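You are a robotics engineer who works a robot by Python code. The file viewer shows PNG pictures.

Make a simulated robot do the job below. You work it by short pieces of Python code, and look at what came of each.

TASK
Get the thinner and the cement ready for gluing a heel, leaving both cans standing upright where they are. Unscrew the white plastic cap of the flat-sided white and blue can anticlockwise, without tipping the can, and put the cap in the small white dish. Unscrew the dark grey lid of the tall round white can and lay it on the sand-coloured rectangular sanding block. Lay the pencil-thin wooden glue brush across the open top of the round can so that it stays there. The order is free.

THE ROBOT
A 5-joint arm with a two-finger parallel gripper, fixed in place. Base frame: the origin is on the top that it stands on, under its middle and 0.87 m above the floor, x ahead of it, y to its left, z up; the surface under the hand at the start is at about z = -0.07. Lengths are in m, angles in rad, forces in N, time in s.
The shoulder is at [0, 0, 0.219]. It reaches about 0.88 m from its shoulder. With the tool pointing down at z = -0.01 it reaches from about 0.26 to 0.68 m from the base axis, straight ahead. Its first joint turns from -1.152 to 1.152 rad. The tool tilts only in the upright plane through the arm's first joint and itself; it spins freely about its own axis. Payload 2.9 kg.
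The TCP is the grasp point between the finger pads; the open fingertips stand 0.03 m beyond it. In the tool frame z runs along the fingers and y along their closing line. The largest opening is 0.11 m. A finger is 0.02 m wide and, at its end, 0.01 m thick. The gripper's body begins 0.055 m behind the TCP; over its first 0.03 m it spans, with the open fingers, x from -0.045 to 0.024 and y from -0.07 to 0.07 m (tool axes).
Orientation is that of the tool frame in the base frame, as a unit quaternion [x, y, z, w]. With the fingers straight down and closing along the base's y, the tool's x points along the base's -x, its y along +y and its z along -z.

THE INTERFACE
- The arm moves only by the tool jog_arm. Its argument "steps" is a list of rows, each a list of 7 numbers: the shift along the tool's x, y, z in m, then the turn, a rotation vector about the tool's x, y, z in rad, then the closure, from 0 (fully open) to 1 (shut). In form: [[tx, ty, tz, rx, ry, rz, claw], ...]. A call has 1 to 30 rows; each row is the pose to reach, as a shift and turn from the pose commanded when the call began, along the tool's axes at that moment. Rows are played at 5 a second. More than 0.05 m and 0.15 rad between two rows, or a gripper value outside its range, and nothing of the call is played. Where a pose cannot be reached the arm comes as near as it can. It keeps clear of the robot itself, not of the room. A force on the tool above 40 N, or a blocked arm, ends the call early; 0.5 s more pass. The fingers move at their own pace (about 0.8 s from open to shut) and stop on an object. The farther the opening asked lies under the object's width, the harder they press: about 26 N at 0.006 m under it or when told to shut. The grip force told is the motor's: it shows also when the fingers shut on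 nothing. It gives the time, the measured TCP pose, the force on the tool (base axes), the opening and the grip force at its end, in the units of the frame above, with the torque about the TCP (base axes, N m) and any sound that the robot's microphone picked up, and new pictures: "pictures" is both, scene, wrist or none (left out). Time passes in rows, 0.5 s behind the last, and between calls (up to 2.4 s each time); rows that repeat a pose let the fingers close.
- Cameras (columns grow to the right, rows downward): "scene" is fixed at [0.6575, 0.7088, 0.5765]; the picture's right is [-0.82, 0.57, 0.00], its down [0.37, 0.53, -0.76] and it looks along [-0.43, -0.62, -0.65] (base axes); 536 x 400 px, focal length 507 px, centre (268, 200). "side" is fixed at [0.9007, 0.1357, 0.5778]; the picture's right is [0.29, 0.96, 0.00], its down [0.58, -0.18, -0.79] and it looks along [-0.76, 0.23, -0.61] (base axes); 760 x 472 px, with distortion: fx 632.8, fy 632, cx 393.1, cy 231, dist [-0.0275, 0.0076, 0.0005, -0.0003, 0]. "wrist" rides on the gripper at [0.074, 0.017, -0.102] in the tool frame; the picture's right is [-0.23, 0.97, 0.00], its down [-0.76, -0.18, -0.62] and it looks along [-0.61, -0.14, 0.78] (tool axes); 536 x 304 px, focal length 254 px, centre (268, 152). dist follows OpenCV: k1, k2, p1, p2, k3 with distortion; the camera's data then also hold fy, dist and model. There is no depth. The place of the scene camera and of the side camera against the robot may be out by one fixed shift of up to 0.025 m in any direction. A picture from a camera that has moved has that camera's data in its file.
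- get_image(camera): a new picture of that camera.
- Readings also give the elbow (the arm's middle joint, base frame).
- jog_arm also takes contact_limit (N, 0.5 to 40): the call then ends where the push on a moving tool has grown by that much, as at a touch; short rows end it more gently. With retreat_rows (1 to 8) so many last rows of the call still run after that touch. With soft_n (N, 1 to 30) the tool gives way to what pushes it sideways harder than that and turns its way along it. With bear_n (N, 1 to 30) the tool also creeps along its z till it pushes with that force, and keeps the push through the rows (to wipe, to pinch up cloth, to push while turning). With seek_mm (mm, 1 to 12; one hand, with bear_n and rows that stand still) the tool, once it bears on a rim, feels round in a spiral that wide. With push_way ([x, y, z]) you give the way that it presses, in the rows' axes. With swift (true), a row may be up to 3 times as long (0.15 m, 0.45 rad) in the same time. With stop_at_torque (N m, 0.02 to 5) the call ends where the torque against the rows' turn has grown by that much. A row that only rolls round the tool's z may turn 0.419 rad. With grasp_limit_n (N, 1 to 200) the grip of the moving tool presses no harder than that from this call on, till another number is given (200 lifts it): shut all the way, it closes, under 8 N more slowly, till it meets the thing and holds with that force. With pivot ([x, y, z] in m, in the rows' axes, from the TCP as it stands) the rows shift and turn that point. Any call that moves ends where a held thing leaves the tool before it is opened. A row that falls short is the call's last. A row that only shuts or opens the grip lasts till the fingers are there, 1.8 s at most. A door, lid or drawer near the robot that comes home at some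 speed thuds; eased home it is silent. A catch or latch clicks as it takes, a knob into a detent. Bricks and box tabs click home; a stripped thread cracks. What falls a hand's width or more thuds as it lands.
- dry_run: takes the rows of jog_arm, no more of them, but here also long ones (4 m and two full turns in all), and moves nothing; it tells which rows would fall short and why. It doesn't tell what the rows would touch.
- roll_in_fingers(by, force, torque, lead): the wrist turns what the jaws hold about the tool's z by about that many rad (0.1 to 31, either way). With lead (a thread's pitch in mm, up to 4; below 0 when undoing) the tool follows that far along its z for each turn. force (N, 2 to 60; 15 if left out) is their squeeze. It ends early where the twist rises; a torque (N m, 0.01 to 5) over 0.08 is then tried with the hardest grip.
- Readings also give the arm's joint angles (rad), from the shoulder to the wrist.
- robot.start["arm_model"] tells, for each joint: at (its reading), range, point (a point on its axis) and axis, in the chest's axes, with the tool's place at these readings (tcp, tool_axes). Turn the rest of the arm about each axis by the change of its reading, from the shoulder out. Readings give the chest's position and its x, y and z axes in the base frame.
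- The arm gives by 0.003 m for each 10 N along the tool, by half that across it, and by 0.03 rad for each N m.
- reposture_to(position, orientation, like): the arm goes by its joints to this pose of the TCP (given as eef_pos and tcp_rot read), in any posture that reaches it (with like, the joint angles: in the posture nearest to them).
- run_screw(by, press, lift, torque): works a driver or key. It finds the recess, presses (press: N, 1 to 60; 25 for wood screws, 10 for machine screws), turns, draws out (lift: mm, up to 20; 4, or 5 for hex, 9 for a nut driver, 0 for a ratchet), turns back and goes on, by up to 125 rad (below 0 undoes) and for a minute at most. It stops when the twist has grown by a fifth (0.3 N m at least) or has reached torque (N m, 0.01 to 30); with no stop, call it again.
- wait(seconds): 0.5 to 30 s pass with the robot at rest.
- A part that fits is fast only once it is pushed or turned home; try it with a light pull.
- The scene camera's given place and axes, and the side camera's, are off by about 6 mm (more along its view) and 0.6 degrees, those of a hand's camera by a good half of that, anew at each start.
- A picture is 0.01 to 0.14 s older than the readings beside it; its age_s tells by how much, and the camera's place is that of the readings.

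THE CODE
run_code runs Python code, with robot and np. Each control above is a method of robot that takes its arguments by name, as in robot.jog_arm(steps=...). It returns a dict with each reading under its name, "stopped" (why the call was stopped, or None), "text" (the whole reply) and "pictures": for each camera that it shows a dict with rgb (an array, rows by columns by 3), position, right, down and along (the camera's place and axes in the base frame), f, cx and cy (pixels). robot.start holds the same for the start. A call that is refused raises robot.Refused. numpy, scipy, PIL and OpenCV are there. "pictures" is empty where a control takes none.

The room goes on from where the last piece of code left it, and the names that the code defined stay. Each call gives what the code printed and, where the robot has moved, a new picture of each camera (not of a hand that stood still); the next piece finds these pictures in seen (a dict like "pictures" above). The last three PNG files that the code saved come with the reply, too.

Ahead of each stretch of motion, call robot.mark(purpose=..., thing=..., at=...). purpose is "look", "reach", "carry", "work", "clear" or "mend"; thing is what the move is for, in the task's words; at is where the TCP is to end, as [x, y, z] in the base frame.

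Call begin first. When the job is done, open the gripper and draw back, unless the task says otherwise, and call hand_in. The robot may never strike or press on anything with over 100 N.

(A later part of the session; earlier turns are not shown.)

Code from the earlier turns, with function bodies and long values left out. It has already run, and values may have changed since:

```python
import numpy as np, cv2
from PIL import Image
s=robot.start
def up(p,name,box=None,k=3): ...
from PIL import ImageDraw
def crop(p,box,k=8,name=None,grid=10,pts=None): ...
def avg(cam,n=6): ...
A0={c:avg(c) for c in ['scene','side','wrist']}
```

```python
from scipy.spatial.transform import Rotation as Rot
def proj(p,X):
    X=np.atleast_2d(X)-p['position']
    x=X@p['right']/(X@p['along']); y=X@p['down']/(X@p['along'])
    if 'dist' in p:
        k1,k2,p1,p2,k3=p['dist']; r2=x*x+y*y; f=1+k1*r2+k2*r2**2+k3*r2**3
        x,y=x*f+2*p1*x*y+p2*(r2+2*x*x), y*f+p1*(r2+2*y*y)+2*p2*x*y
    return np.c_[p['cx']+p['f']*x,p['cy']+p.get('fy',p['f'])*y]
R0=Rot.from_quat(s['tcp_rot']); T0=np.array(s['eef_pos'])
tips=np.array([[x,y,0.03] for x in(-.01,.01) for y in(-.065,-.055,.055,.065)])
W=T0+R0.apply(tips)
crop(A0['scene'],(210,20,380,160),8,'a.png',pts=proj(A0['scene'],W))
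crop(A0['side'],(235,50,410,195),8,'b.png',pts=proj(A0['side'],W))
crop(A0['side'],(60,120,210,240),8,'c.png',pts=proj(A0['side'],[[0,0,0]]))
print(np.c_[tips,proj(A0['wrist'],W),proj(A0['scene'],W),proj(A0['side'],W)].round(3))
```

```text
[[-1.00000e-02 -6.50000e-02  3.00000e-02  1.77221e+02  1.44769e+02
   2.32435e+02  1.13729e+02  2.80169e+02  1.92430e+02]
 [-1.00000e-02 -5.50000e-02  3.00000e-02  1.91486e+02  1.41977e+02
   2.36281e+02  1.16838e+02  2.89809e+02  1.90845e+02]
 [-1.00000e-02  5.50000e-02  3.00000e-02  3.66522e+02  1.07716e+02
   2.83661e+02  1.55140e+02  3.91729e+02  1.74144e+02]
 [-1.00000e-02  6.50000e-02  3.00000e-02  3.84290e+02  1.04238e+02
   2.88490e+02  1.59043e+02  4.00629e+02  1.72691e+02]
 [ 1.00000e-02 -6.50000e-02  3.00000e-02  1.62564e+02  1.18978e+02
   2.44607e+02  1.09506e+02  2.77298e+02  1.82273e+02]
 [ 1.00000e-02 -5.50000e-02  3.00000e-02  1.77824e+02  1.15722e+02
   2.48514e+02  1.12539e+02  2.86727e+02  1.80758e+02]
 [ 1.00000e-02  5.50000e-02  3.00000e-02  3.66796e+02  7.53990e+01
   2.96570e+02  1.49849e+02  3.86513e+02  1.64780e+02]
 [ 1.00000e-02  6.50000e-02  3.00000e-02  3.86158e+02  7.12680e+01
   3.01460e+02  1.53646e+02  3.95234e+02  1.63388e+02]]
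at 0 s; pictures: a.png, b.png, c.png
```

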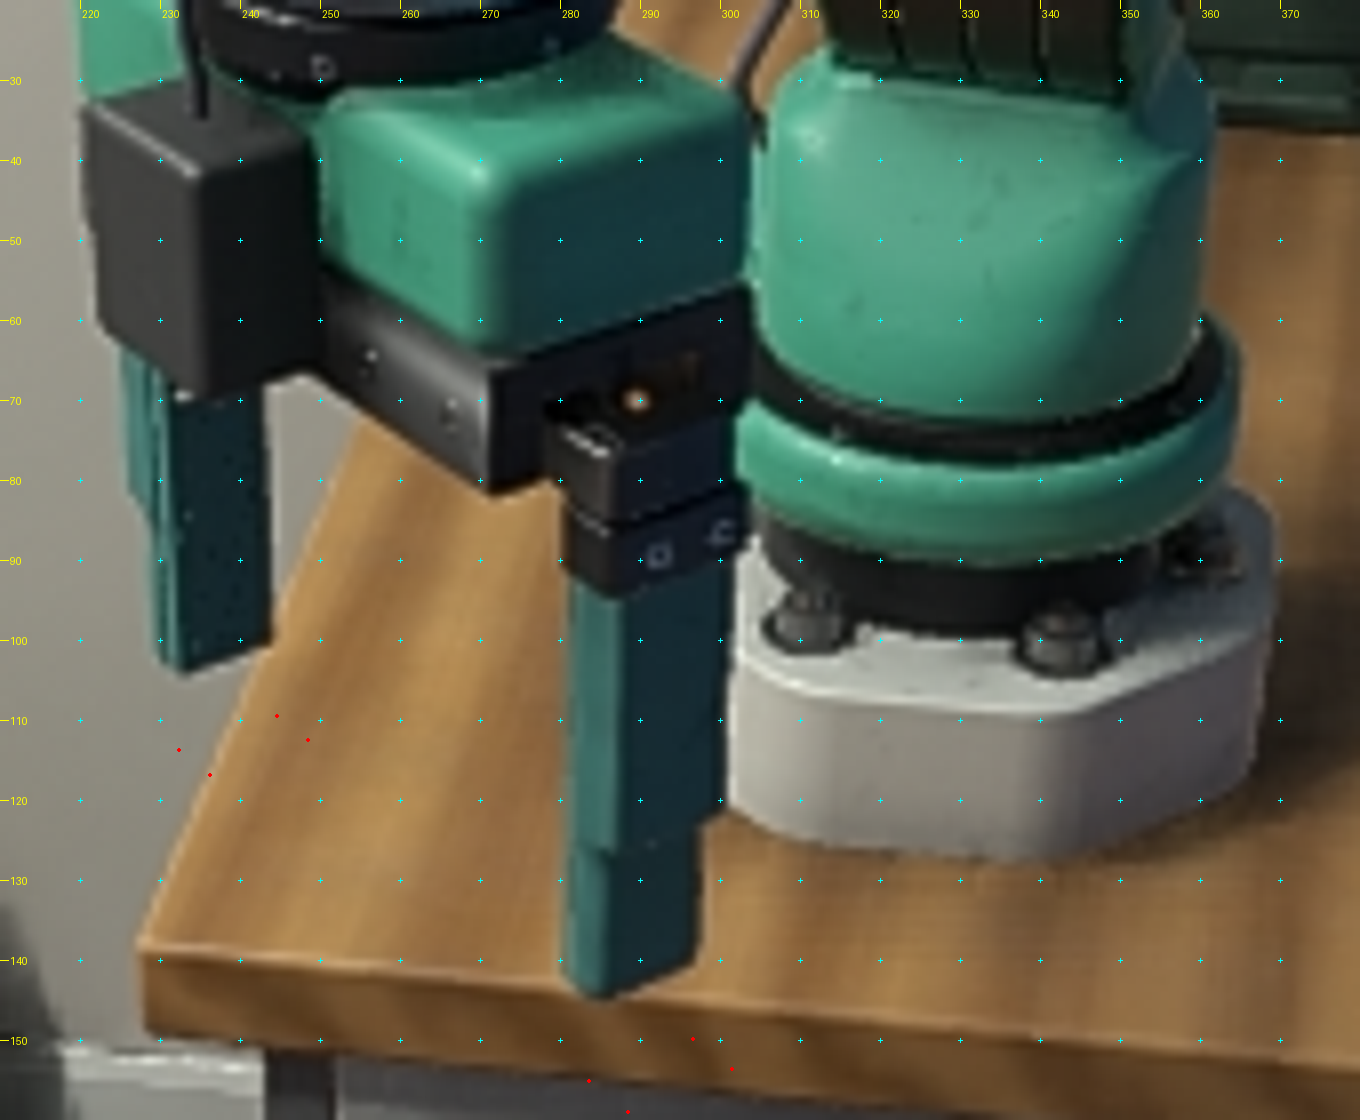

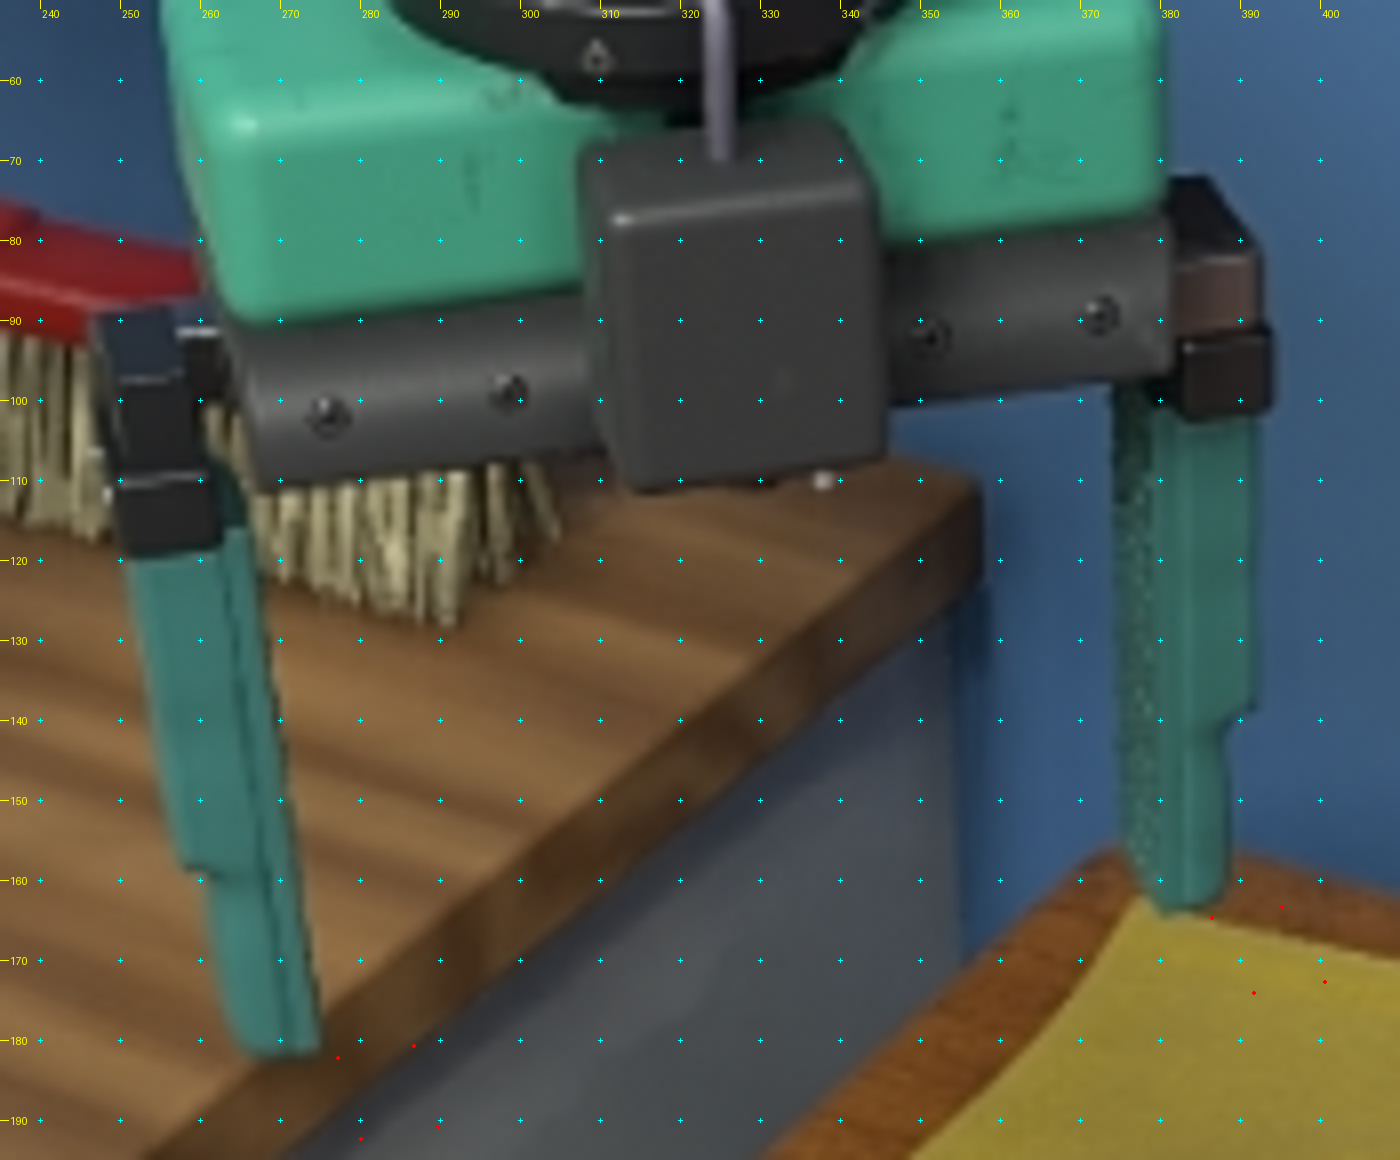

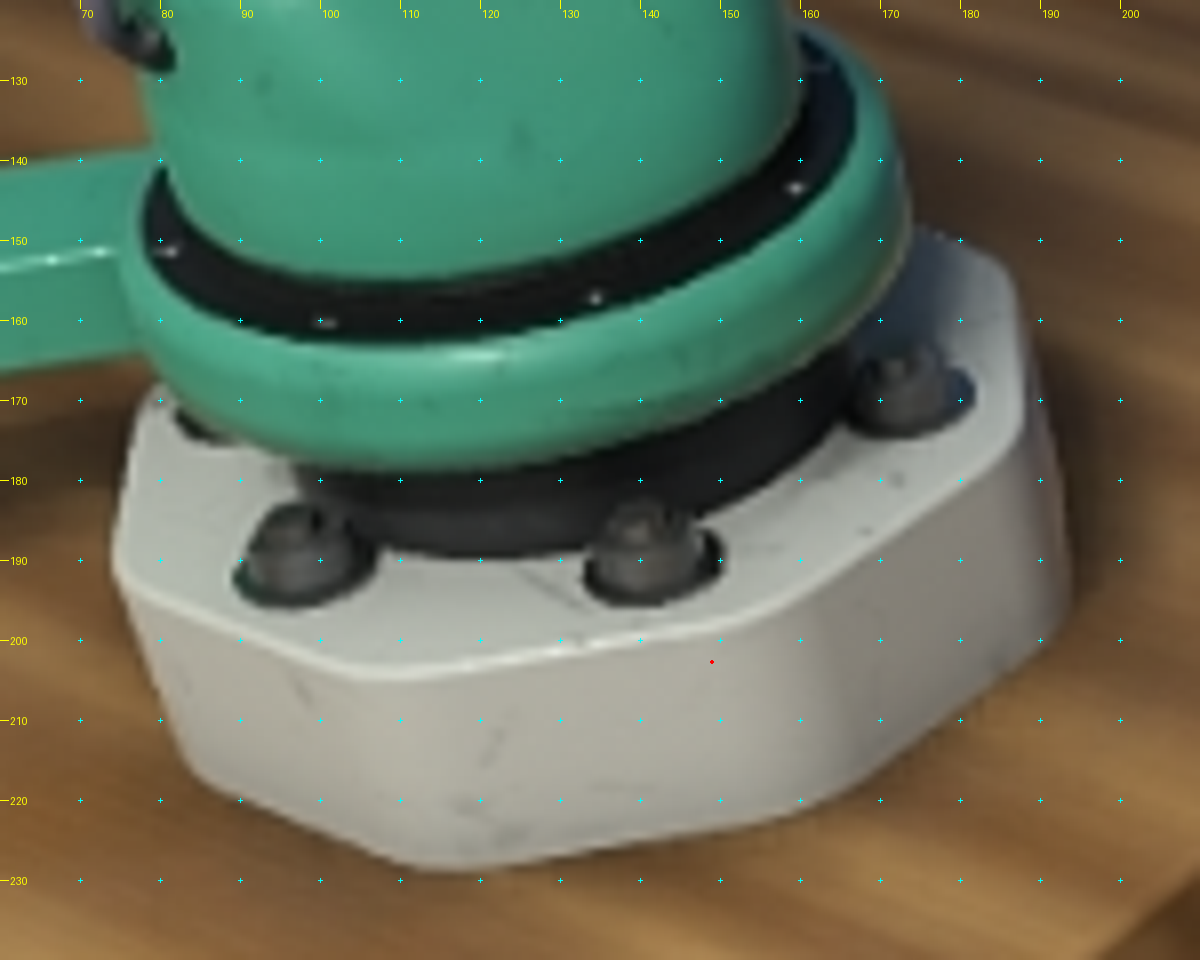

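```python
from scipy.optimize import least_squares
np.set_printoptions(suppress=True,precision=4,linewidth=160)
obs={ # name: {view:(u,v)}
'B1':dict(scene=(171.5,179.7),side=(127,402.5),w0=(114,85.5)),
'B2':dict(scene=(222.7,190.8),side=(200.5,347.7),w0=(143.7,31.8)),
'B3':dict(scene=(209.3,211.8),side=(232,371),w0=(181.3,60.3)),
'B4':dict(scene=(156.3,199),side=(160,429.5),w0=(148.5,108)),
'B3b':dict(scene=(210,221.5),side=(235,384)),
'B4b':dict(scene=(158.5,209),side=(164,442.5)),
'P1':dict(scene=(210.3,232.3),side=(266.7,380),w0=(211,65)),
'P2':dict(scene=(266,239),side=(311.5,328.5),w0=(240,5)),
'P3':dict(scene=(255,282.5),side=(376,356),w0=(298,44.5)),
'P4':dict(scene=(194.7,274.2),side=(334.5,412.3),w0=(264,95.5)),
'N1':dict(scene=(224.5,230),side=(298,350),w0=(233.8,64.2)),
'N2':dict(scene=(243.5,242),side=(330,336.2),w0=(260.3,49.8)),
'N3':dict(scene=(218,249),side=(328.7,363.3),w0=(260.2,79.8)),
'H1':dict(scene=(216,228),side=(280.7,364.7),w0=(221,66.5)),
'H2':dict(scene=(205,258.7),side=(330.5,386),w0=(262,89.5)),
'cap':dict(scene=(360.8,227.8),side=(413.3,211.8)),
'lid':dict(scene=(346.3,326.6),side=(520,263)),
'C1':dict(scene=(360.3,206.5),side=(302,243.5)),
'C2':dict(scene=(364,323.5),side=(455.7,292)),
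'knob':dict(scene=(243.8,294.5),side=(445.3,332.7)),
'corner':dict(scene=(227.5,137.5),side=(117,301.5)),
'bend':dict(scene=(230.5,204.5),side=(218.5,352),w0=(159.3,22.5)),
'btip':dict(scene=(305,213),side=(283,287.3)),
}
known=[] # (view, world point, uv)
def addk(view,T,R,lst):
    for pt,uv in lst: known.append((view,T+R.apply(pt),np.array(uv,float)))
addk('scene',T0,R0,[((-.01,-.055,.03),(232.5,104.5)),((.01,-.055,.03),(244.3,100.3)),((-.01,.055,.03),(280.3,142.3)),((-.01,.065,.03),(285,145.5)),((.01,.065,.03),(297.5,140.3))])
addk('side',T0,R0,[((-.01,-.065,.03),(265,182.6)),((-.01,-.055,.03),(275,181.3)),((-.01,.055,.03),(379.3,164.5)),((-.01,.065,.03),(388,163)),((.01,.055,.03),(374.5,155))])
addk('w0',T0,R0,[((.009,-.055,.03),(175,120.5)),((-.009,-.055,.03),(188.3,144)),((.009,.055,.03),(361.7,79.5)),((-.009,.055,.03),(361.5,109))])
views={'scene':A0['scene'],'side':A0['side'],'w0':A0['wrist']}
def adj(p,d,local=False):
    q=dict(p); M=np.c_[p['right'],p['down'],p['along']]
    U,_,Vt=np.linalg.svd(M); M=U@Vt
    q['position']=p['position']+(M@d[:3] if local else d[:3])
    M=M@Rot.from_rotvec(d[3:6]).as_matrix()
    q['right'],q['down'],q['along']=M.T
    return q
def ray(p,uv):
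    x=(uv[0]-p['cx'])/p['f']; y=(uv[1]-p['cy'])/p.get('fy',p['f'])
    if 'dist' in p:
        x,y=cv2.undistortPoints(np.array([[[x,y]]]),np.eye(3),np.array(p['dist']))[0,0]
    d=x*p['right']+y*p['down']+p['along']; return d/np.linalg.norm(d)
def tri(lst):
    A=np.zeros((3,3));b=np.zeros(3)
    for p,uv in lst:
        d=ray(p,uv);M=np.eye(3)-np.outer(d,d);A+=M;b+=M@p['position']
    return np.linalg.solve(A,b)
def onz(p,uv,z):
    d=ray(p,uv); return p['position']+d*(z-p['position'][2])/d[2]
def cams(x):
    return {v:(adj(p,x[0:6]) if v=='scene' else adj(p,x[6:12]) if v=='side' else adj(p,x[12:18],True)) for v,p in views.items()}
level=[['B1','B2','B3','B4'],['P1','P2','P3','P4'],['N1','N2','N3'],['H1','H2'],['B3b','B4b'],['C1','C2']]
def bundle(shared=True,verbose=True):
    names=list(obs)
    X0=np.array([tri([(views[v],uv) for v,uv in obs[n].items()]) for n in names])
    def res(x):
        C=cams(x); X=dict(zip(names,x[21:].reshape(-1,3))); r=[]
        for n in names:
            for v,uv in obs[n].items(): r+=list((proj(C[v],X[n])[0]-uv)/0.5)
        for v,w,uv in known: r+=list((proj(C[v],w)[0]-uv)/0.8)
        sh=x[18:21]
        sp=0.005 if shared else 0.015
        r+=list((x[0:3]-sh)/sp)+list(x[3:6]/0.008)+list((x[6:9]-sh)/sp)+list(x[9:12]/0.008)+list(x[12:15]/0.003)+list(x[15:18]/0.005)+list(sh/0.014)
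        for g in level:
            z=np.array([X[n][2] for n in g]); r+=list((z-z.mean())/0.0005)
        r.append((X['C2'][2]-0.002-X['B3b'][2])/0.0015)
        r.append((X['corner'][2]+0.001)/0.0015)
        return np.array(r)
    o=least_squares(res,np.r_[np.zeros(21),X0.ravel()],loss='soft_l1',f_scale=2,x_scale=0.01)
    x=o.x; X=dict(zip(names,x[21:].reshape(-1,3))); C=cams(x)
    sd=np.sqrt(np.diag(np.linalg.inv(o.jac.T@o.jac)))[21:].reshape(-1,3)
    if verbose:
        print('cost',o.cost); print(x[:21].reshape(-1,3))
        for i,n in enumerate(names): print(n,X[n],sd[i],{v:(proj(C[v],X[n])[0]-uv).round(1).tolist() for v,uv in obs[n].items()})
        print([(v,(proj(C[v],w)[0]-uv).round(1).tolist()) for v,w,uv in known])
    return x,X,C
xb,X,C=bundle(False)
xb,X,C=bundle(True)
```

```text
cost 20.865418907467905
[[-0.0006  0.0058 -0.0097]
 [-0.009   0.0011  0.0052]
 [-0.0029  0.012  -0.0119]
 [-0.0053  0.0036 -0.0001]
 [ 0.0018 -0.0012 -0.0011]
 [ 0.0022  0.0025  0.0043]
 [-0.0011  0.0056 -0.0069]]
B1 [ 0.374  -0.0148 -0.0417] [0.0013 0.0016 0.0015] {'scene': [-0.0, -0.4], 'side': [0.2, 0.0], 'w0': [-0.0, 0.1]}
B2 [ 0.3125  0.0727 -0.0414] [0.0012 0.0013 0.0015] {'scene': [-0.1, 0.5], 'side': [0.2, 0.0], 'w0': [-0.5, 0.0]}
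B3 [ 0.3615  0.1072 -0.0416] [0.0012 0.0012 0.0015] {'scene': [-0.3, -0.0], 'side': [0.2, -0.1], 'w0': [-0.2, -0.0]}
B4 [ 0.4229  0.0209 -0.0414] [0.0013 0.0015 0.0015] {'scene': [0.0, -0.2], 'side': [-0.5, 0.0], 'w0': [1.3, -0.4]}
B3b [ 0.3613  0.1066 -0.0666] [0.0014 0.0013 0.0018] {'scene': [0.1, 0.2], 'side': [-0.1, -0.0]}
B4b [ 0.4224  0.0204 -0.0668] [0.0015 0.0016 0.0018] {'scene': [-0.1, -0.2], 'side': [0.1, -0.0]}
P1 [ 0.3812  0.1456 -0.0496] [0.0011 0.0011 0.0015] {'scene': [0.4, -0.4], 'side': [0.2, 0.3], 'w0': [-0.1, 0.2]}
P2 [ 0.3129  0.2141 -0.0495] [0.0011 0.001  0.0015] {'scene': [-0.2, -0.3], 'side': [0.0, 0.3], 'w0': [0.2, -0.3]}
P3 [ 0.3819  0.2828 -0.0496] [0.0011 0.0009 0.0014] {'scene': [-0.3, 0.2], 'side': [-0.3, -0.2], 'w0': [0.4, -0.1]}
P4 [ 0.4501  0.2139 -0.0496] [0.0011 0.0009 0.0014] {'scene': [0.0, 0.1], 'side': [-0.2, -0.1], 'w0': [0.2, 0.1]}
N1 [ 0.3767  0.1881 -0.0134] [0.001  0.0009 0.0013] {'scene': [0.0, -0.1], 'side': [0.1, -0.0], 'w0': [-0.0, 0.1]}
N2 [ 0.3662  0.2294 -0.0133] [0.001  0.0008 0.0013] {'scene': [0.2, 0.1], 'side': [-0.1, 0.1], 'w0': [0.0, 0.0]}
N3 [ 0.4074  0.2188 -0.0134] [0.001  0.0008 0.0013] {'scene': [-0.0, 0.0], 'side': [-0.1, -0.0], 'w0': [0.1, -0.0]}
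H1 [ 0.3803  0.1651 -0.0274] [0.0011 0.001  0.0014] {'scene': [0.0, 0.9], 'side': [-0.0, -0.6], 'w0': [-0.4, 0.4]}
H2 [ 0.4293  0.2152 -0.0272] [0.0011 0.0009 0.0014] {'scene': [0.4, 0.9], 'side': [-0.2, -0.2], 'w0': [-0.3, 0.4]}
cap [0.259  0.3709 0.071 ] [0.0014 0.001  0.0014] {'scene': [0.1, -0.2], 'side': [0.1, 0.2]}
lid [0.3743 0.473  0.0513] [0.0013 0.0012 0.0015] {'scene': [0.1, -0.2], 'side': [0.1, 0.2]}
C1 [ 0.1135  0.2362 -0.0644] [0.0023 0.0017 0.002 ] {'scene': [0.2, 0.7], 'side': [-0.4, -0.0]}
C2 [ 0.2864  0.4295 -0.0648] [0.0017 0.0014 0.0019] {'scene': [-0.3, -0.0], 'side': [0.2, -0.4]}
knob [0.4418 0.3494 0.0337] [0.0011 0.0009 0.0013] {'scene': [0.0, -0.1], 'side': [0.0, 0.1]}
corner [ 0.2417 -0.0204 -0.0005] [0.0017 0.0017 0.0013] {'scene': [0.1, 0.1], 'side': [-0.0, 0.1]}
bend [ 0.3087  0.0923 -0.0607] [0.0013 0.0013 0.0018] {'scene': [-0.1, -0.6], 'side': [0.3, 0.3], 'w0': [-0.1, -0.1]}
btip [ 0.2098  0.1917 -0.0612] [0.0019 0.0014 0.0022] {'scene': [0.1, -0.2], 'side': [0.1, 0.1]}
[('scene', [-0.2, -0.1]), ('scene', [0.3, -0.2]), ('scene', [-0.5, -0.4]), ('scene', [-0.3, 0.2]), ('scene', [0.2, 0.1]), ('side', [0.1, 0.1]), ('side', [-0.0, -0.2]), ('side', [0.0, -0.2]), ('side', [0.4, -0.1]), ('side', [-0.3, -0.1]), ('w0', [0.4, -0.3]), ('w0', [-0.4, -0.5]), ('w0', [-0.2, 0.7]), ('w0', [0.2, -0.2])]
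cost 21.349321643592624
[[-0.0003  0.0065 -0.0093]
 [-0.0089  0.0008  0.0055]
 [-0.0023  0.0113 -0.0115]
 [-0.0053  0.0045 -0.    ]
 [ 0.0018 -0.0012 -0.0012]
 [ 0.0018  0.0026  0.0043]
 [-0.0012  0.0083 -0.0098]]
B1 [ 0.3742 -0.015  -0.0418] [0.0013 0.0016 0.0015] {'scene': [-0.0, -0.4], 'side': [0.2, 0.0], 'w0': [-0.1, 0.1]}
B2 [ 0.3126  0.0726 -0.0416] [0.0012 0.0013 0.0015] {'scene': [-0.1, 0.5], 'side': [0.2, 0.0], 'w0': [-0.5, 0.0]}
B3 [ 0.3617  0.1071 -0.0417] [0.0011 0.0011 0.0015] {'scene': [-0.2, -0.0], 'side': [0.2, -0.1], 'w0': [-0.2, -0.0]}
B4 [ 0.4231  0.0207 -0.0415] [0.0013 0.0015 0.0015] {'scene': [0.0, -0.2], 'side': [-0.5, 0.0], 'w0': [1.3, -0.4]}
B3b [ 0.3615  0.1066 -0.0667] [0.0014 0.0013 0.0018] {'scene': [0.1, 0.2], 'side': [-0.1, -0.0]}
B4b [ 0.4227  0.0202 -0.0669] [0.0015 0.0016 0.0018] {'scene': [-0.1, -0.2], 'side': [0.1, 0.0]}
P1 [ 0.3814  0.1456 -0.0498] [0.0011 0.0011 0.0014] {'scene': [0.4, -0.4], 'side': [0.2, 0.3], 'w0': [-0.1, 0.2]}
P2 [ 0.313   0.2142 -0.0497] [0.0011 0.0009 0.0014] {'scene': [-0.2, -0.3], 'side': [-0.0, 0.3], 'w0': [0.2, -0.3]}
P3 [ 0.3821  0.2828 -0.0498] [0.0011 0.0009 0.0014] {'scene': [-0.3, 0.2], 'side': [-0.3, -0.2], 'w0': [0.4, -0.1]}
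P4 [ 0.4503  0.2139 -0.0498] [0.0011 0.0009 0.0014] {'scene': [0.0, 0.1], 'side': [-0.2, -0.1], 'w0': [0.2, 0.1]}
N1 [ 0.3768  0.188  -0.0136] [0.001  0.0009 0.0012] {'scene': [0.0, -0.1], 'side': [0.1, -0.0], 'w0': [-0.0, 0.1]}
N2 [ 0.3664  0.2294 -0.0134] [0.001  0.0008 0.0012] {'scene': [0.2, 0.1], 'side': [-0.1, 0.1], 'w0': [0.1, 0.0]}
N3 [ 0.4076  0.2188 -0.0135] [0.001  0.0008 0.0012] {'scene': [-0.0, 0.0], 'side': [-0.1, -0.0], 'w0': [0.1, -0.0]}
H1 [ 0.3804  0.165  -0.0276] [0.0011 0.001  0.0014] {'scene': [0.0, 0.9], 'side': [-0.0, -0.6], 'w0': [-0.4, 0.4]}
H2 [ 0.4295  0.2151 -0.0274] [0.0011 0.0009 0.0014] {'scene': [0.4, 0.9], 'side': [-0.2, -0.2], 'w0': [-0.3, 0.4]}
cap [0.2591 0.3711 0.0709] [0.0014 0.001  0.0014] {'scene': [0.1, -0.2], 'side': [0.1, 0.2]}
lid [0.3745 0.4733 0.0512] [0.0013 0.0012 0.0015] {'scene': [0.1, -0.2], 'side': [0.1, 0.2]}
C1 [ 0.1136  0.2364 -0.0645] [0.0023 0.0016 0.002 ] {'scene': [0.2, 0.7], 'side': [-0.4, -0.0]}
C2 [ 0.2867  0.4298 -0.0649] [0.0017 0.0013 0.0019] {'scene': [-0.3, -0.0], 'side': [0.1, -0.4]}
knob [0.442  0.3495 0.0335] [0.0011 0.0008 0.0013] {'scene': [0.0, -0.1], 'side': [0.0, 0.1]}
corner [ 0.2418 -0.0205 -0.0005] [0.0017 0.0017 0.0013] {'scene': [0.1, 0.1], 'side': [-0.0, 0.0]}
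bend [ 0.3089  0.0923 -0.0608] [0.0012 0.0013 0.0017] {'scene': [-0.1, -0.6], 'side': [0.3, 0.3], 'w0': [-0.1, -0.1]}
btip [ 0.2099  0.1918 -0.0613] [0.0019 0.0014 0.0021] {'scene': [0.1, -0.2], 'side': [0.1, 0.1]}
[('scene', [-0.2, -0.0]), ('scene', [0.3, -0.1]), ('scene', [-0.5, -0.4]), ('scene', [-0.4, 0.2]), ('scene', [0.2, 0.0]), ('side', [0.2, 0.1]), ('side', [0.1, -0.2]), ('side', [-0.0, -0.1]), ('side', [0.4, -0.1]), ('side', [-0.3, -0.0]), ('w0', [0.4, -0.3]), ('w0', [-0.4, -0.5]), ('w0', [-0.2, 0.7]), ('w0', [0.2, -0.2])]
at 0 s; pictures: none, as the robot has not moved
```

```python
def circ(c,r,n=48):
    a=np.linspace(0,2*np.pi,n,endpoint=False); return np.array(c)+r*np.c_[np.cos(a),np.sin(a),0*a]
def fitcirc(lst,c0,r0,fixxy=None,fixz=None):
    def res(x):
        r=[]
        for p,uvs in lst:
            for uv in uvs: r.append((np.linalg.norm(onz(p,uv,x[2])[:2]-x[:2])-x[3])*1000)
        if fixxy is not None: r+=list((x[:2]-fixxy)*1e4)
        if fixz is not None: r.append((x[2]-fixz)*1e4)
        return np.array(r)
    o=least_squares(res,np.r_[c0,r0],x_scale=0.01); return o.x,np.abs(o.fun).max()
sc,sd=C['scene'],C['side']
print('dish',fitcirc([(sc,[(118.7,243),(155,217.7),(180,235),(145,261.5),(170,252),(130,225.7),(126,256)]),(sd,[(202.5,455),(257,408),(297,442),(220,422),(285,417.5),(287,471)])],[.46,.12,-.03],.045))
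print('cap',fitcirc([(sc,[(348.7,227.5),(373,228.5),(360.5,219.5),(361,236)]),(sd,[(400.7,212),(425.8,212),(413,204.6),(413,219.3)])],X['cap'],.016))
print('lid',fitcirc([(sc,[(327.7,326),(365,328),(346,311),(346,342)]),(sd,[(501.7,262),(538.5,265),(519,251.5),(520,274.5)]),(C['w0'],[(463,31),(470,15),(480,6),(477,44.5),(490,39.5),(500,31.5),(510.5,10)])],X['lid'],.022))
print('round can shoulder',fitcirc([(sc,[(319,332),(370.5,338),(345,357),(328,350.5)]),(sd,[(493.7,272),(543.7,276),(520,290),(503,284.5)]),(C['w0'],[(445.3,30),(450,13),(462,47.8)])],X['lid']-[0,0,.02],.03))
print('round can foot',fitcirc([(sc,[(314.6,373),(318,386),(326,395.5),(338,399)]),(sd,[(486.7,325),(491,336),(500,342.5),(512,345),(525,342),(532,335)])],[.3745,.4733,-.066],.03,fixxy=X['lid'][:2]))
# flat can top outline
for z in (.048,.052,.056):
    print(z,[onz(sc,uv,z)[:2].round(4).tolist() for uv in [(343.3,220.5),(378.7,224),(376,259),(340,254.7)]],[onz(sd,uv,z)[:2].round(4).tolist() for uv in [(385.5,226.5),(404,205),(447.5,219),(432,242)]])
crop(A0['scene'],(300,205,400,400),7,'a.png',pts=proj(sc,np.r_[circ(X['cap'],.0168),circ(X['cap']-[0,0,.016],.0168),circ(X['lid'],.0232),circ(X['lid']-[0,0,.012],.0232)]))
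crop(A0['side'],(375,190,560,355),7,'b.png',pts=proj(sd,np.r_[circ(X['cap'],.0168),circ(X['cap']-[0,0,.016],.0168),circ(X['lid'],.0232),circ(X['lid']-[0,0,.012],.0232)]))
crop(A0['scene'],(340,212,382,250),24,'c.png',grid=0)
```

```text
dish (array([ 0.4798,  0.1157, -0.0335,  0.0502]), np.float64(1.4629316294745496))
cap (array([0.2591, 0.371 , 0.071 , 0.0167]), np.float64(0.343725179147384))
lid (array([0.3751, 0.473 , 0.0522, 0.022 ]), np.float64(1.1955572074071434))
round can shoulder (array([0.3749, 0.4732, 0.035 , 0.0313]), np.float64(0.5454445682964091))
round can foot (array([ 0.3745,  0.4733, -0.0644,  0.0314]), np.float64(1.1006472953695932))
0.048 [[0.2517, 0.3289], [0.214, 0.3648], [0.2662, 0.4129], [0.3013, 0.3783]] [[0.2502, 0.3351], [0.2099, 0.374], [0.2584, 0.421], [0.2995, 0.3838]]
0.052 [[0.2548, 0.3319], [0.2174, 0.3675], [0.2692, 0.4152], [0.304, 0.3809]] [[0.2552, 0.3336], [0.2152, 0.3723], [0.2633, 0.4189], [0.3041, 0.3819]]
0.056 [[0.2579, 0.3349], [0.2209, 0.3702], [0.2723, 0.4175], [0.3068, 0.3835]] [[0.2602, 0.3322], [0.2206, 0.3705], [0.2682, 0.4167], [0.3087, 0.3801]]
at 0 s; pictures: a.png, b.png, c.png
```

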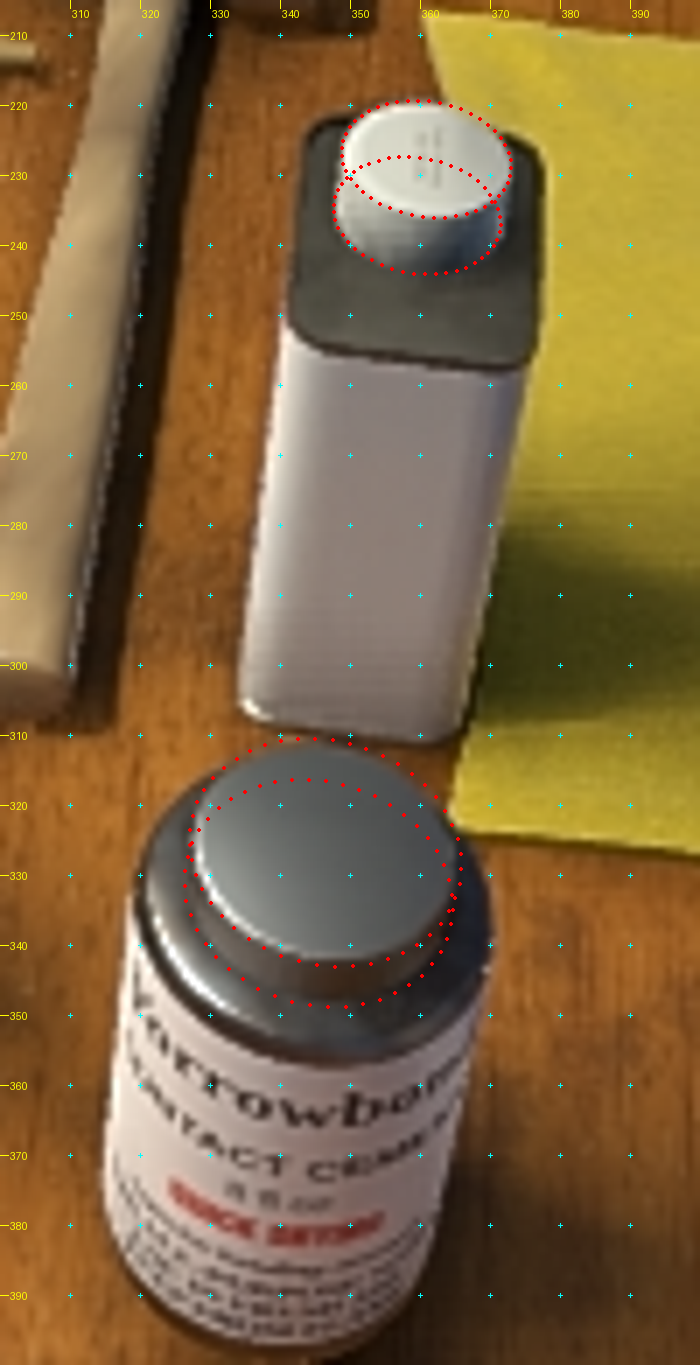

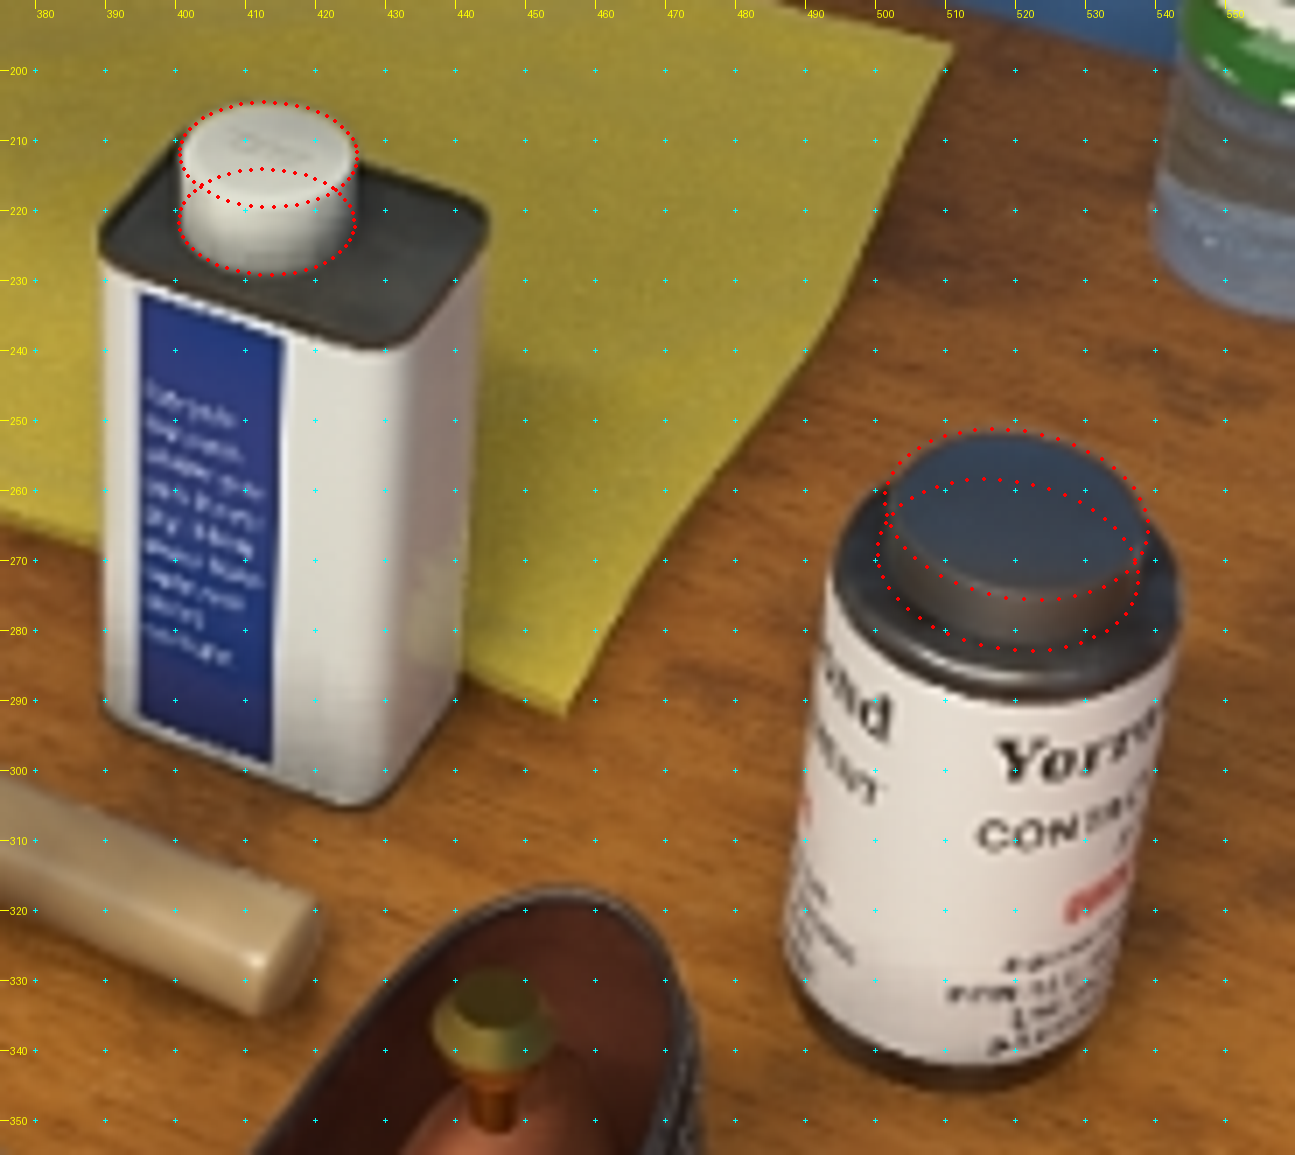

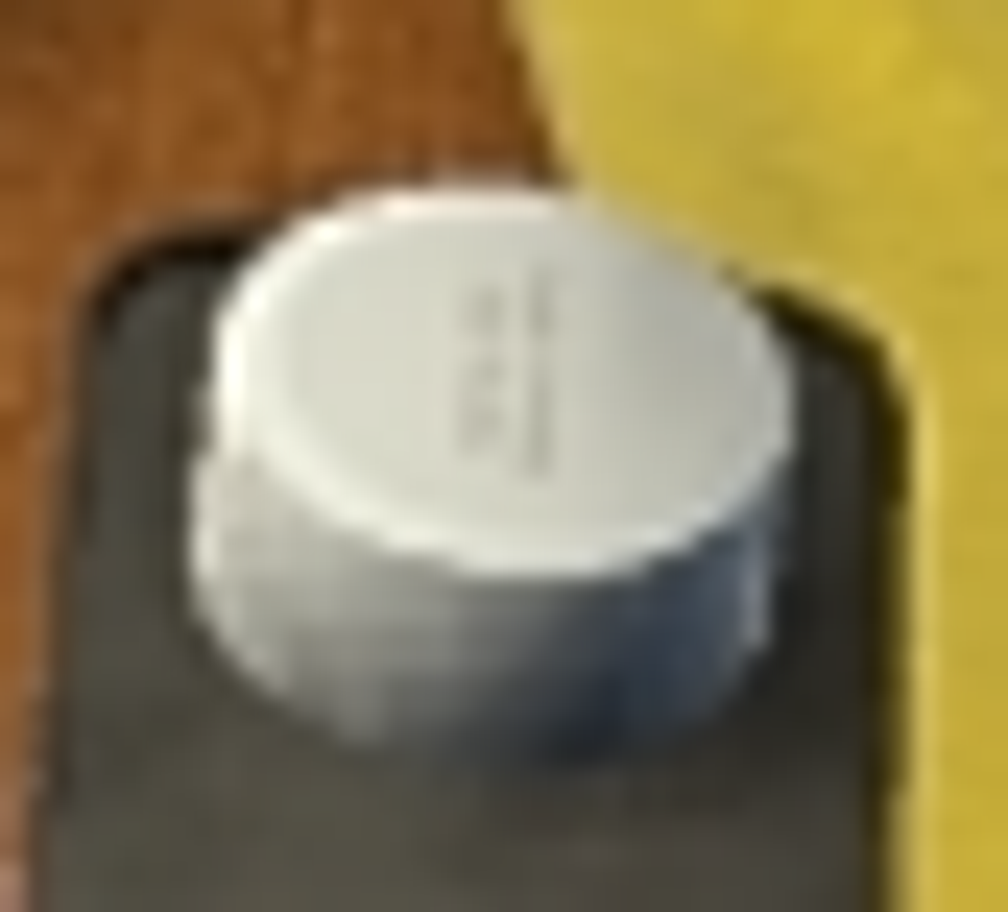

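```python
crop(A0['scene'],(415,305,536,400),9,'a.png')
crop(A0['side'],(560,145,670,260),9,'b.png')
for n,a,b in [('nozzle top',(437,324),(599,176)),('head front top',(449,329),(606,170)),('head rear top',(517,372),(640,160)),('trigger tip',(431,373),(596,219))]:
    w=tri([(sc,a),(sd,b)]); print(n,w,np.linalg.norm(w[:2]-X['lid'][:2]),proj(sc,w)-a,proj(sd,w)-b)

RD=Rot.from_quat([0,1,0,0])
def Ryaw(y): return Rot.from_rotvec([0,0,y])*RD
cmd={'p':np.array(s['eef_pos']),'R':Rot.from_quat(s['tcp_rot']),'yaw':0.0,'g':0.0}
def rows_for(poses,p0=None,R0_=None,yaw0=None):
    p0=cmd['p'] if p0 is None else p0; R0_=cmd['R'] if R0_ is None else R0_; yaw0=cmd['yaw'] if yaw0 is None else yaw0
    rows=[]
    for p,yaw,g in poses:
        t=R0_.inv().apply(np.array(p)-p0); rv=(R0_.inv()*Ryaw(yaw)).as_rotvec()
        if abs(yaw-yaw0)>3.0: rv=np.array([0,0,-(yaw-yaw0)])
        rows.append([*map(float,t),*map(float,rv),float(g)])
    return rows
from scipy.interpolate import BSpline
def path(ctrl,yaw1,g1=None,v=0.035,w=0.13,nmin=3,yawspan=(0,1),gspan=(0,1)):
    pts=np.array([cmd['p']]+[np.array(c,float) for c in ctrl]); k=min(2,len(pts)-1); m=len(pts)
    sp=BSpline(np.r_[[0]*k,np.linspace(0,1,m-k+1),[1]*k],pts,k)
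    u=np.linspace(0,1,400); Q=sp(u); L=np.r_[0,np.cumsum(np.linalg.norm(np.diff(Q,axis=0),axis=1))]+u*1e-9
    g0=cmd['g']; g1=g0 if g1 is None else g1; y0=cmd['yaw']
    def ease(t,a=0.2):
        t=np.clip(t,0,1); vm=1/(1-a)
        return np.where(t<a,vm*t*t/(2*a),np.where(t>1-a,1-vm*(1-t)**2/(2*a),vm*(t-a/2)))
    for n in range(nmin,200):
        t=np.arange(n+1)/n; e=ease(t)
        Pn=np.c_[[np.interp(e*L[-1],L,Q[:,i]) for i in range(3)]].T
        Y=y0+(yaw1-y0)*ease((t-yawspan[0])/(yawspan[1]-yawspan[0]),0.15)
        G=g0+(g1-g0)*np.clip((t-gspan[0])/(gspan[1]-gspan[0]),0,1)
        if np.linalg.norm(np.diff(Pn,axis=0),axis=1).max()<=v and np.abs(np.diff(Y)).max()<=w: break
    return list(zip(Pn[1:],Y[1:],G[1:]))
def yaw_of(r): q=r['joint angles']; return -(q[0]+q[6])
def show(r):
    print({k:r[k] for k in r if k not in('pictures','text','elbow','chest position','chest axes')})
log=[]
def go(poses,**kw):
    r=robot.jog_arm(steps=rows_for(poses),**kw); log.append(r)
    p,yaw,g=poses[-1]
    if r['stopped'] or 'bear_n' in kw or 'soft_n' in kw:
        sync(r); cmd['g']=g
    else: cmd.update(p=np.array(p),R=Ryaw(yaw),yaw=float(yaw),g=float(g))
    show(r); return r
def sync(r):
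    R=Rot.from_quat(r['tcp_rot']); xa=R.apply([-1,0,0]); y=np.arctan2(xa[1],xa[0]); y+=2*np.pi*np.round((yaw_of(r)-y)/(2*np.pi))
    cmd.update(p=np.array(r['eef_pos']),R=Ryaw(y),yaw=float(y))
def G(w): return 1-w/0.11
capxy=np.array([0.2591,0.3710]); yaw_cap=np.arctan2(capxy[1],capxy[0])-2.8
pp=path([[*capxy,0.21],[*capxy,0.125]],yaw_cap,G(0.06),w=0.14)
print(len(pp)); print(robot.dry_run(steps=rows_for(pp))['text'])
```

```text
nozzle top [0.3588 0.5705 0.1539] 0.09848906059483627 [[-0.4799  1.1575]] [[-0.5236 -0.8575]]
head front top [0.3556 0.5818 0.1576] 0.11009818664280253 [[-0.1488  0.3641]] [[-0.1616 -0.2633]]
head rear top [0.3363 0.6448 0.1497] 0.17565340217248757 [[-0.2482  0.6338]] [[-0.2611 -0.4073]]
trigger tip [0.3593 0.5827 0.0852] 0.11046289149542583 [[ 0.1657 -0.4076]] [[0.2048 0.293 ]]
16
every row is in reach
at 0 s; pictures: scene, wrist, side, a.png, b.png
```

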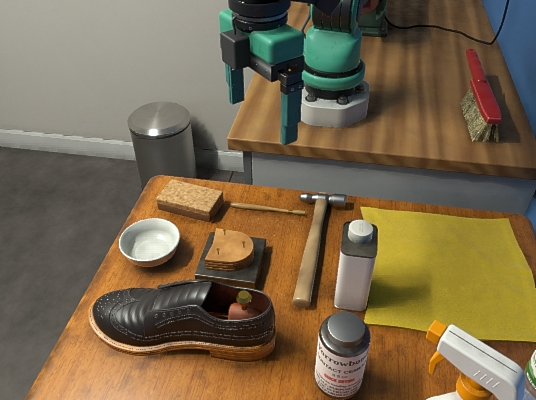

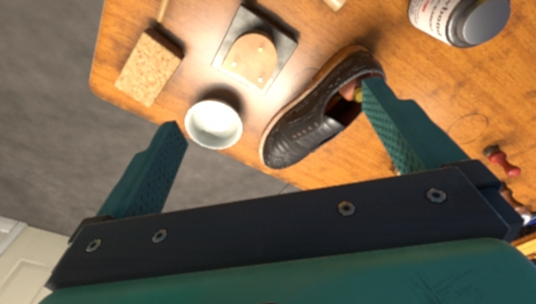

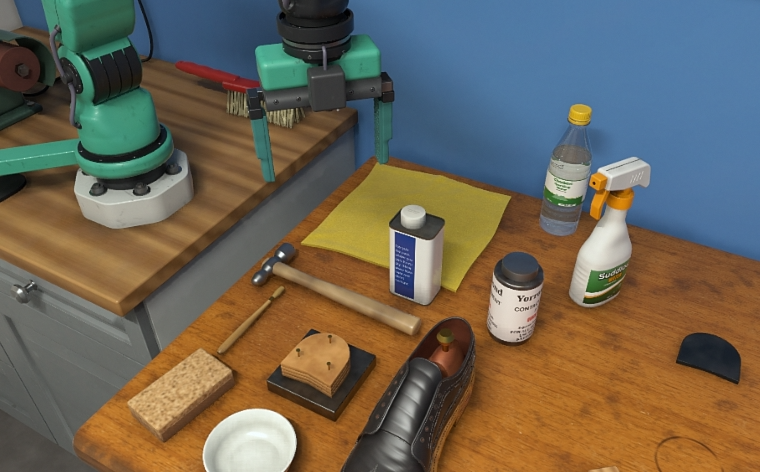

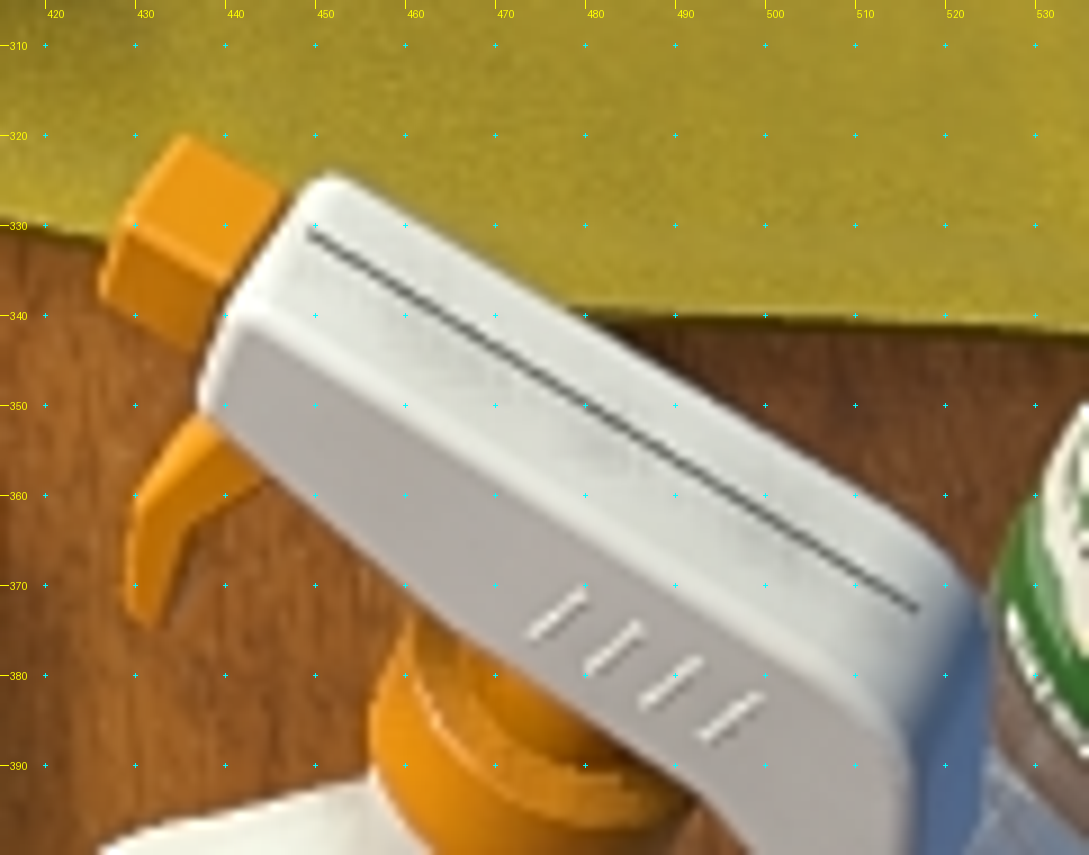

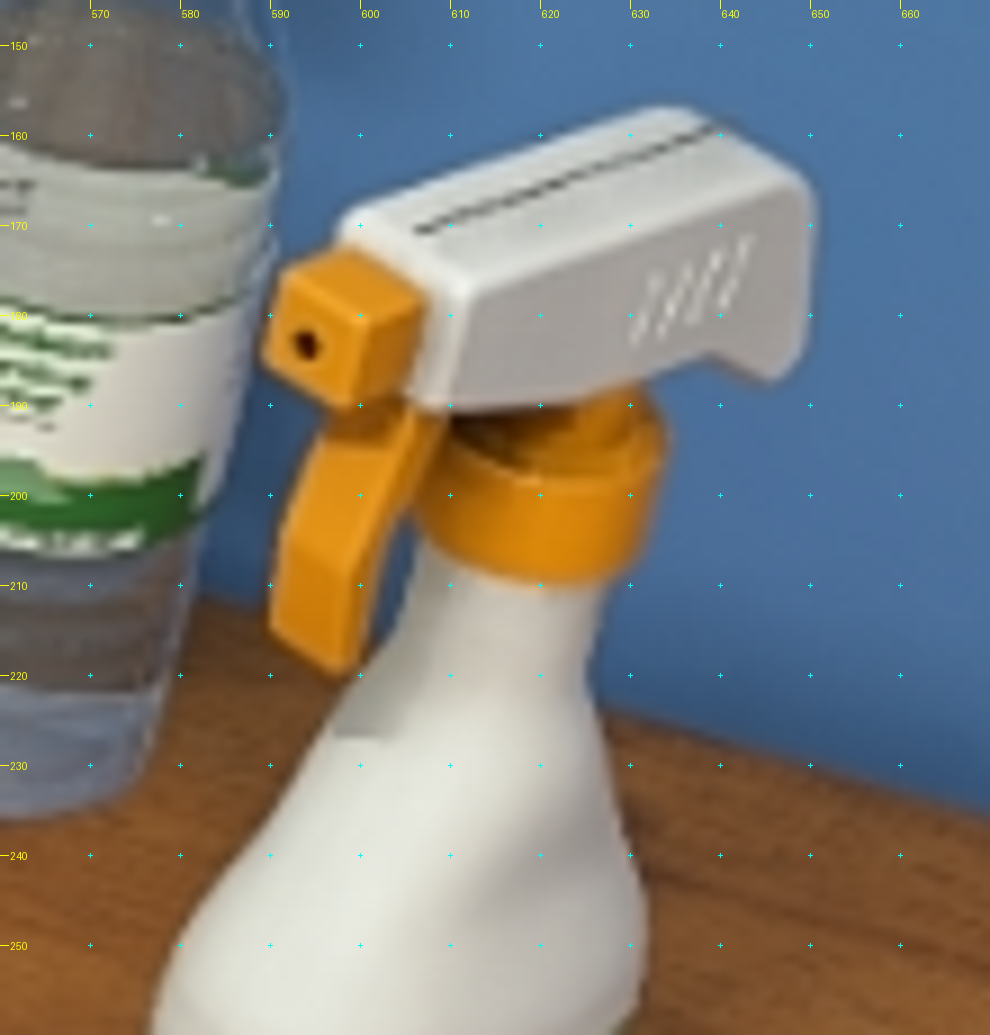

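```python
obs['seamF']=dict(scene=(449,331),side=(606,170.7)); obs['seamR']=dict(scene=(517,372.7),side=(640,159))
obs['nz1']=dict(scene=(435.5,320),side=(591.3,175.3)); obs['nz2']=dict(scene=(428.3,329.5),side=(600.3,180.5))
robot.mark(purpose='reach',thing='white plastic cap of the flat-sided can',at=[*map(float,capxy),0.088])
pp=path([[*capxy,0.21],[*capxy,0.113]],yaw_cap,G(0.056),w=0.14)
r1=go(pp)
A1={c:avg(c,4) for c in ['scene','side','wrist']}
def wcam(p): return adj(p,xb[12:18],True)
def tipsW(r,hw=None):
    w=r['width']/2 if hw is None else hw
    t=np.array([[x,y,0.03] for x in(-.01,.01) for y in(-w-.01,-w,w,w+.01)])
    return t,np.array(r['eef_pos'])+Rot.from_quat(r['tcp_rot']).apply(t)
t,W=tipsW(r1)
print(np.c_[t,proj(sc,W),proj(sd,W),proj(wcam(A1['wrist']),W)])
crop(A1['scene'],(315,170,405,260),12,'a.png',pts=proj(sc,W))
crop(A1['side'],(370,160,460,250),12,'b.png',pts=proj(sd,W))
crop(A1['wrist'],(170,30,370,190),6,'c.png',pts=proj(wcam(A1['wrist']),np.r_[W,circ(X['cap'],.0168),circ(X['cap']-[0,0,.016],.0168)]))
```

```text
{'stopped': None, 't': 3.8, 'eef_pos': [0.2595, 0.3687, 0.1135], 'tcp_rot': [0.796, 0.606, -0.002, 0.001], 'wrist_force': [0.0, 0.0, 0.4], 'moment': [-0.01, 0.01, -0.01], 'width': 0.0557, 'grasp_force': 0.1, 'joint angles': [-0.96, 0.45, 0.0, 1.826, 0.0, 0.869, 2.8], "joints allow a turn about the tool's z of": [0.175, -5.76]}
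[[ -0.01    -0.0379   0.03   381.1204 209.3444 403.1539 188.5795 211.1882 141.6686]
 [ -0.01    -0.0278   0.03   374.8585 210.9567 403.4408 192.7503 226.1227 138.6855]
 [ -0.01     0.0278   0.03   339.1652 220.1471 405.1409 217.4767 314.2877 121.0749]
 [ -0.01     0.0379   0.03   332.6069 221.8357 405.4658 222.2041 331.0726 117.7221]
 [  0.01    -0.0379   0.03   388.21   218.4546 417.855  188.4543 198.7926 114.9582]
 [  0.01    -0.0278   0.03   381.8473 220.1317 418.2781 192.6213 214.8313 111.4807]
 [  0.01     0.0278   0.03   345.5621 229.6963 420.7845 217.3242 309.9761  90.8518]
 [  0.01     0.0379   0.03   338.8919 231.4546 421.2633 222.0469 328.1796  86.905 ]]
at 4 s; pictures: scene, wrist, side, a.png, b.png, c.png
```

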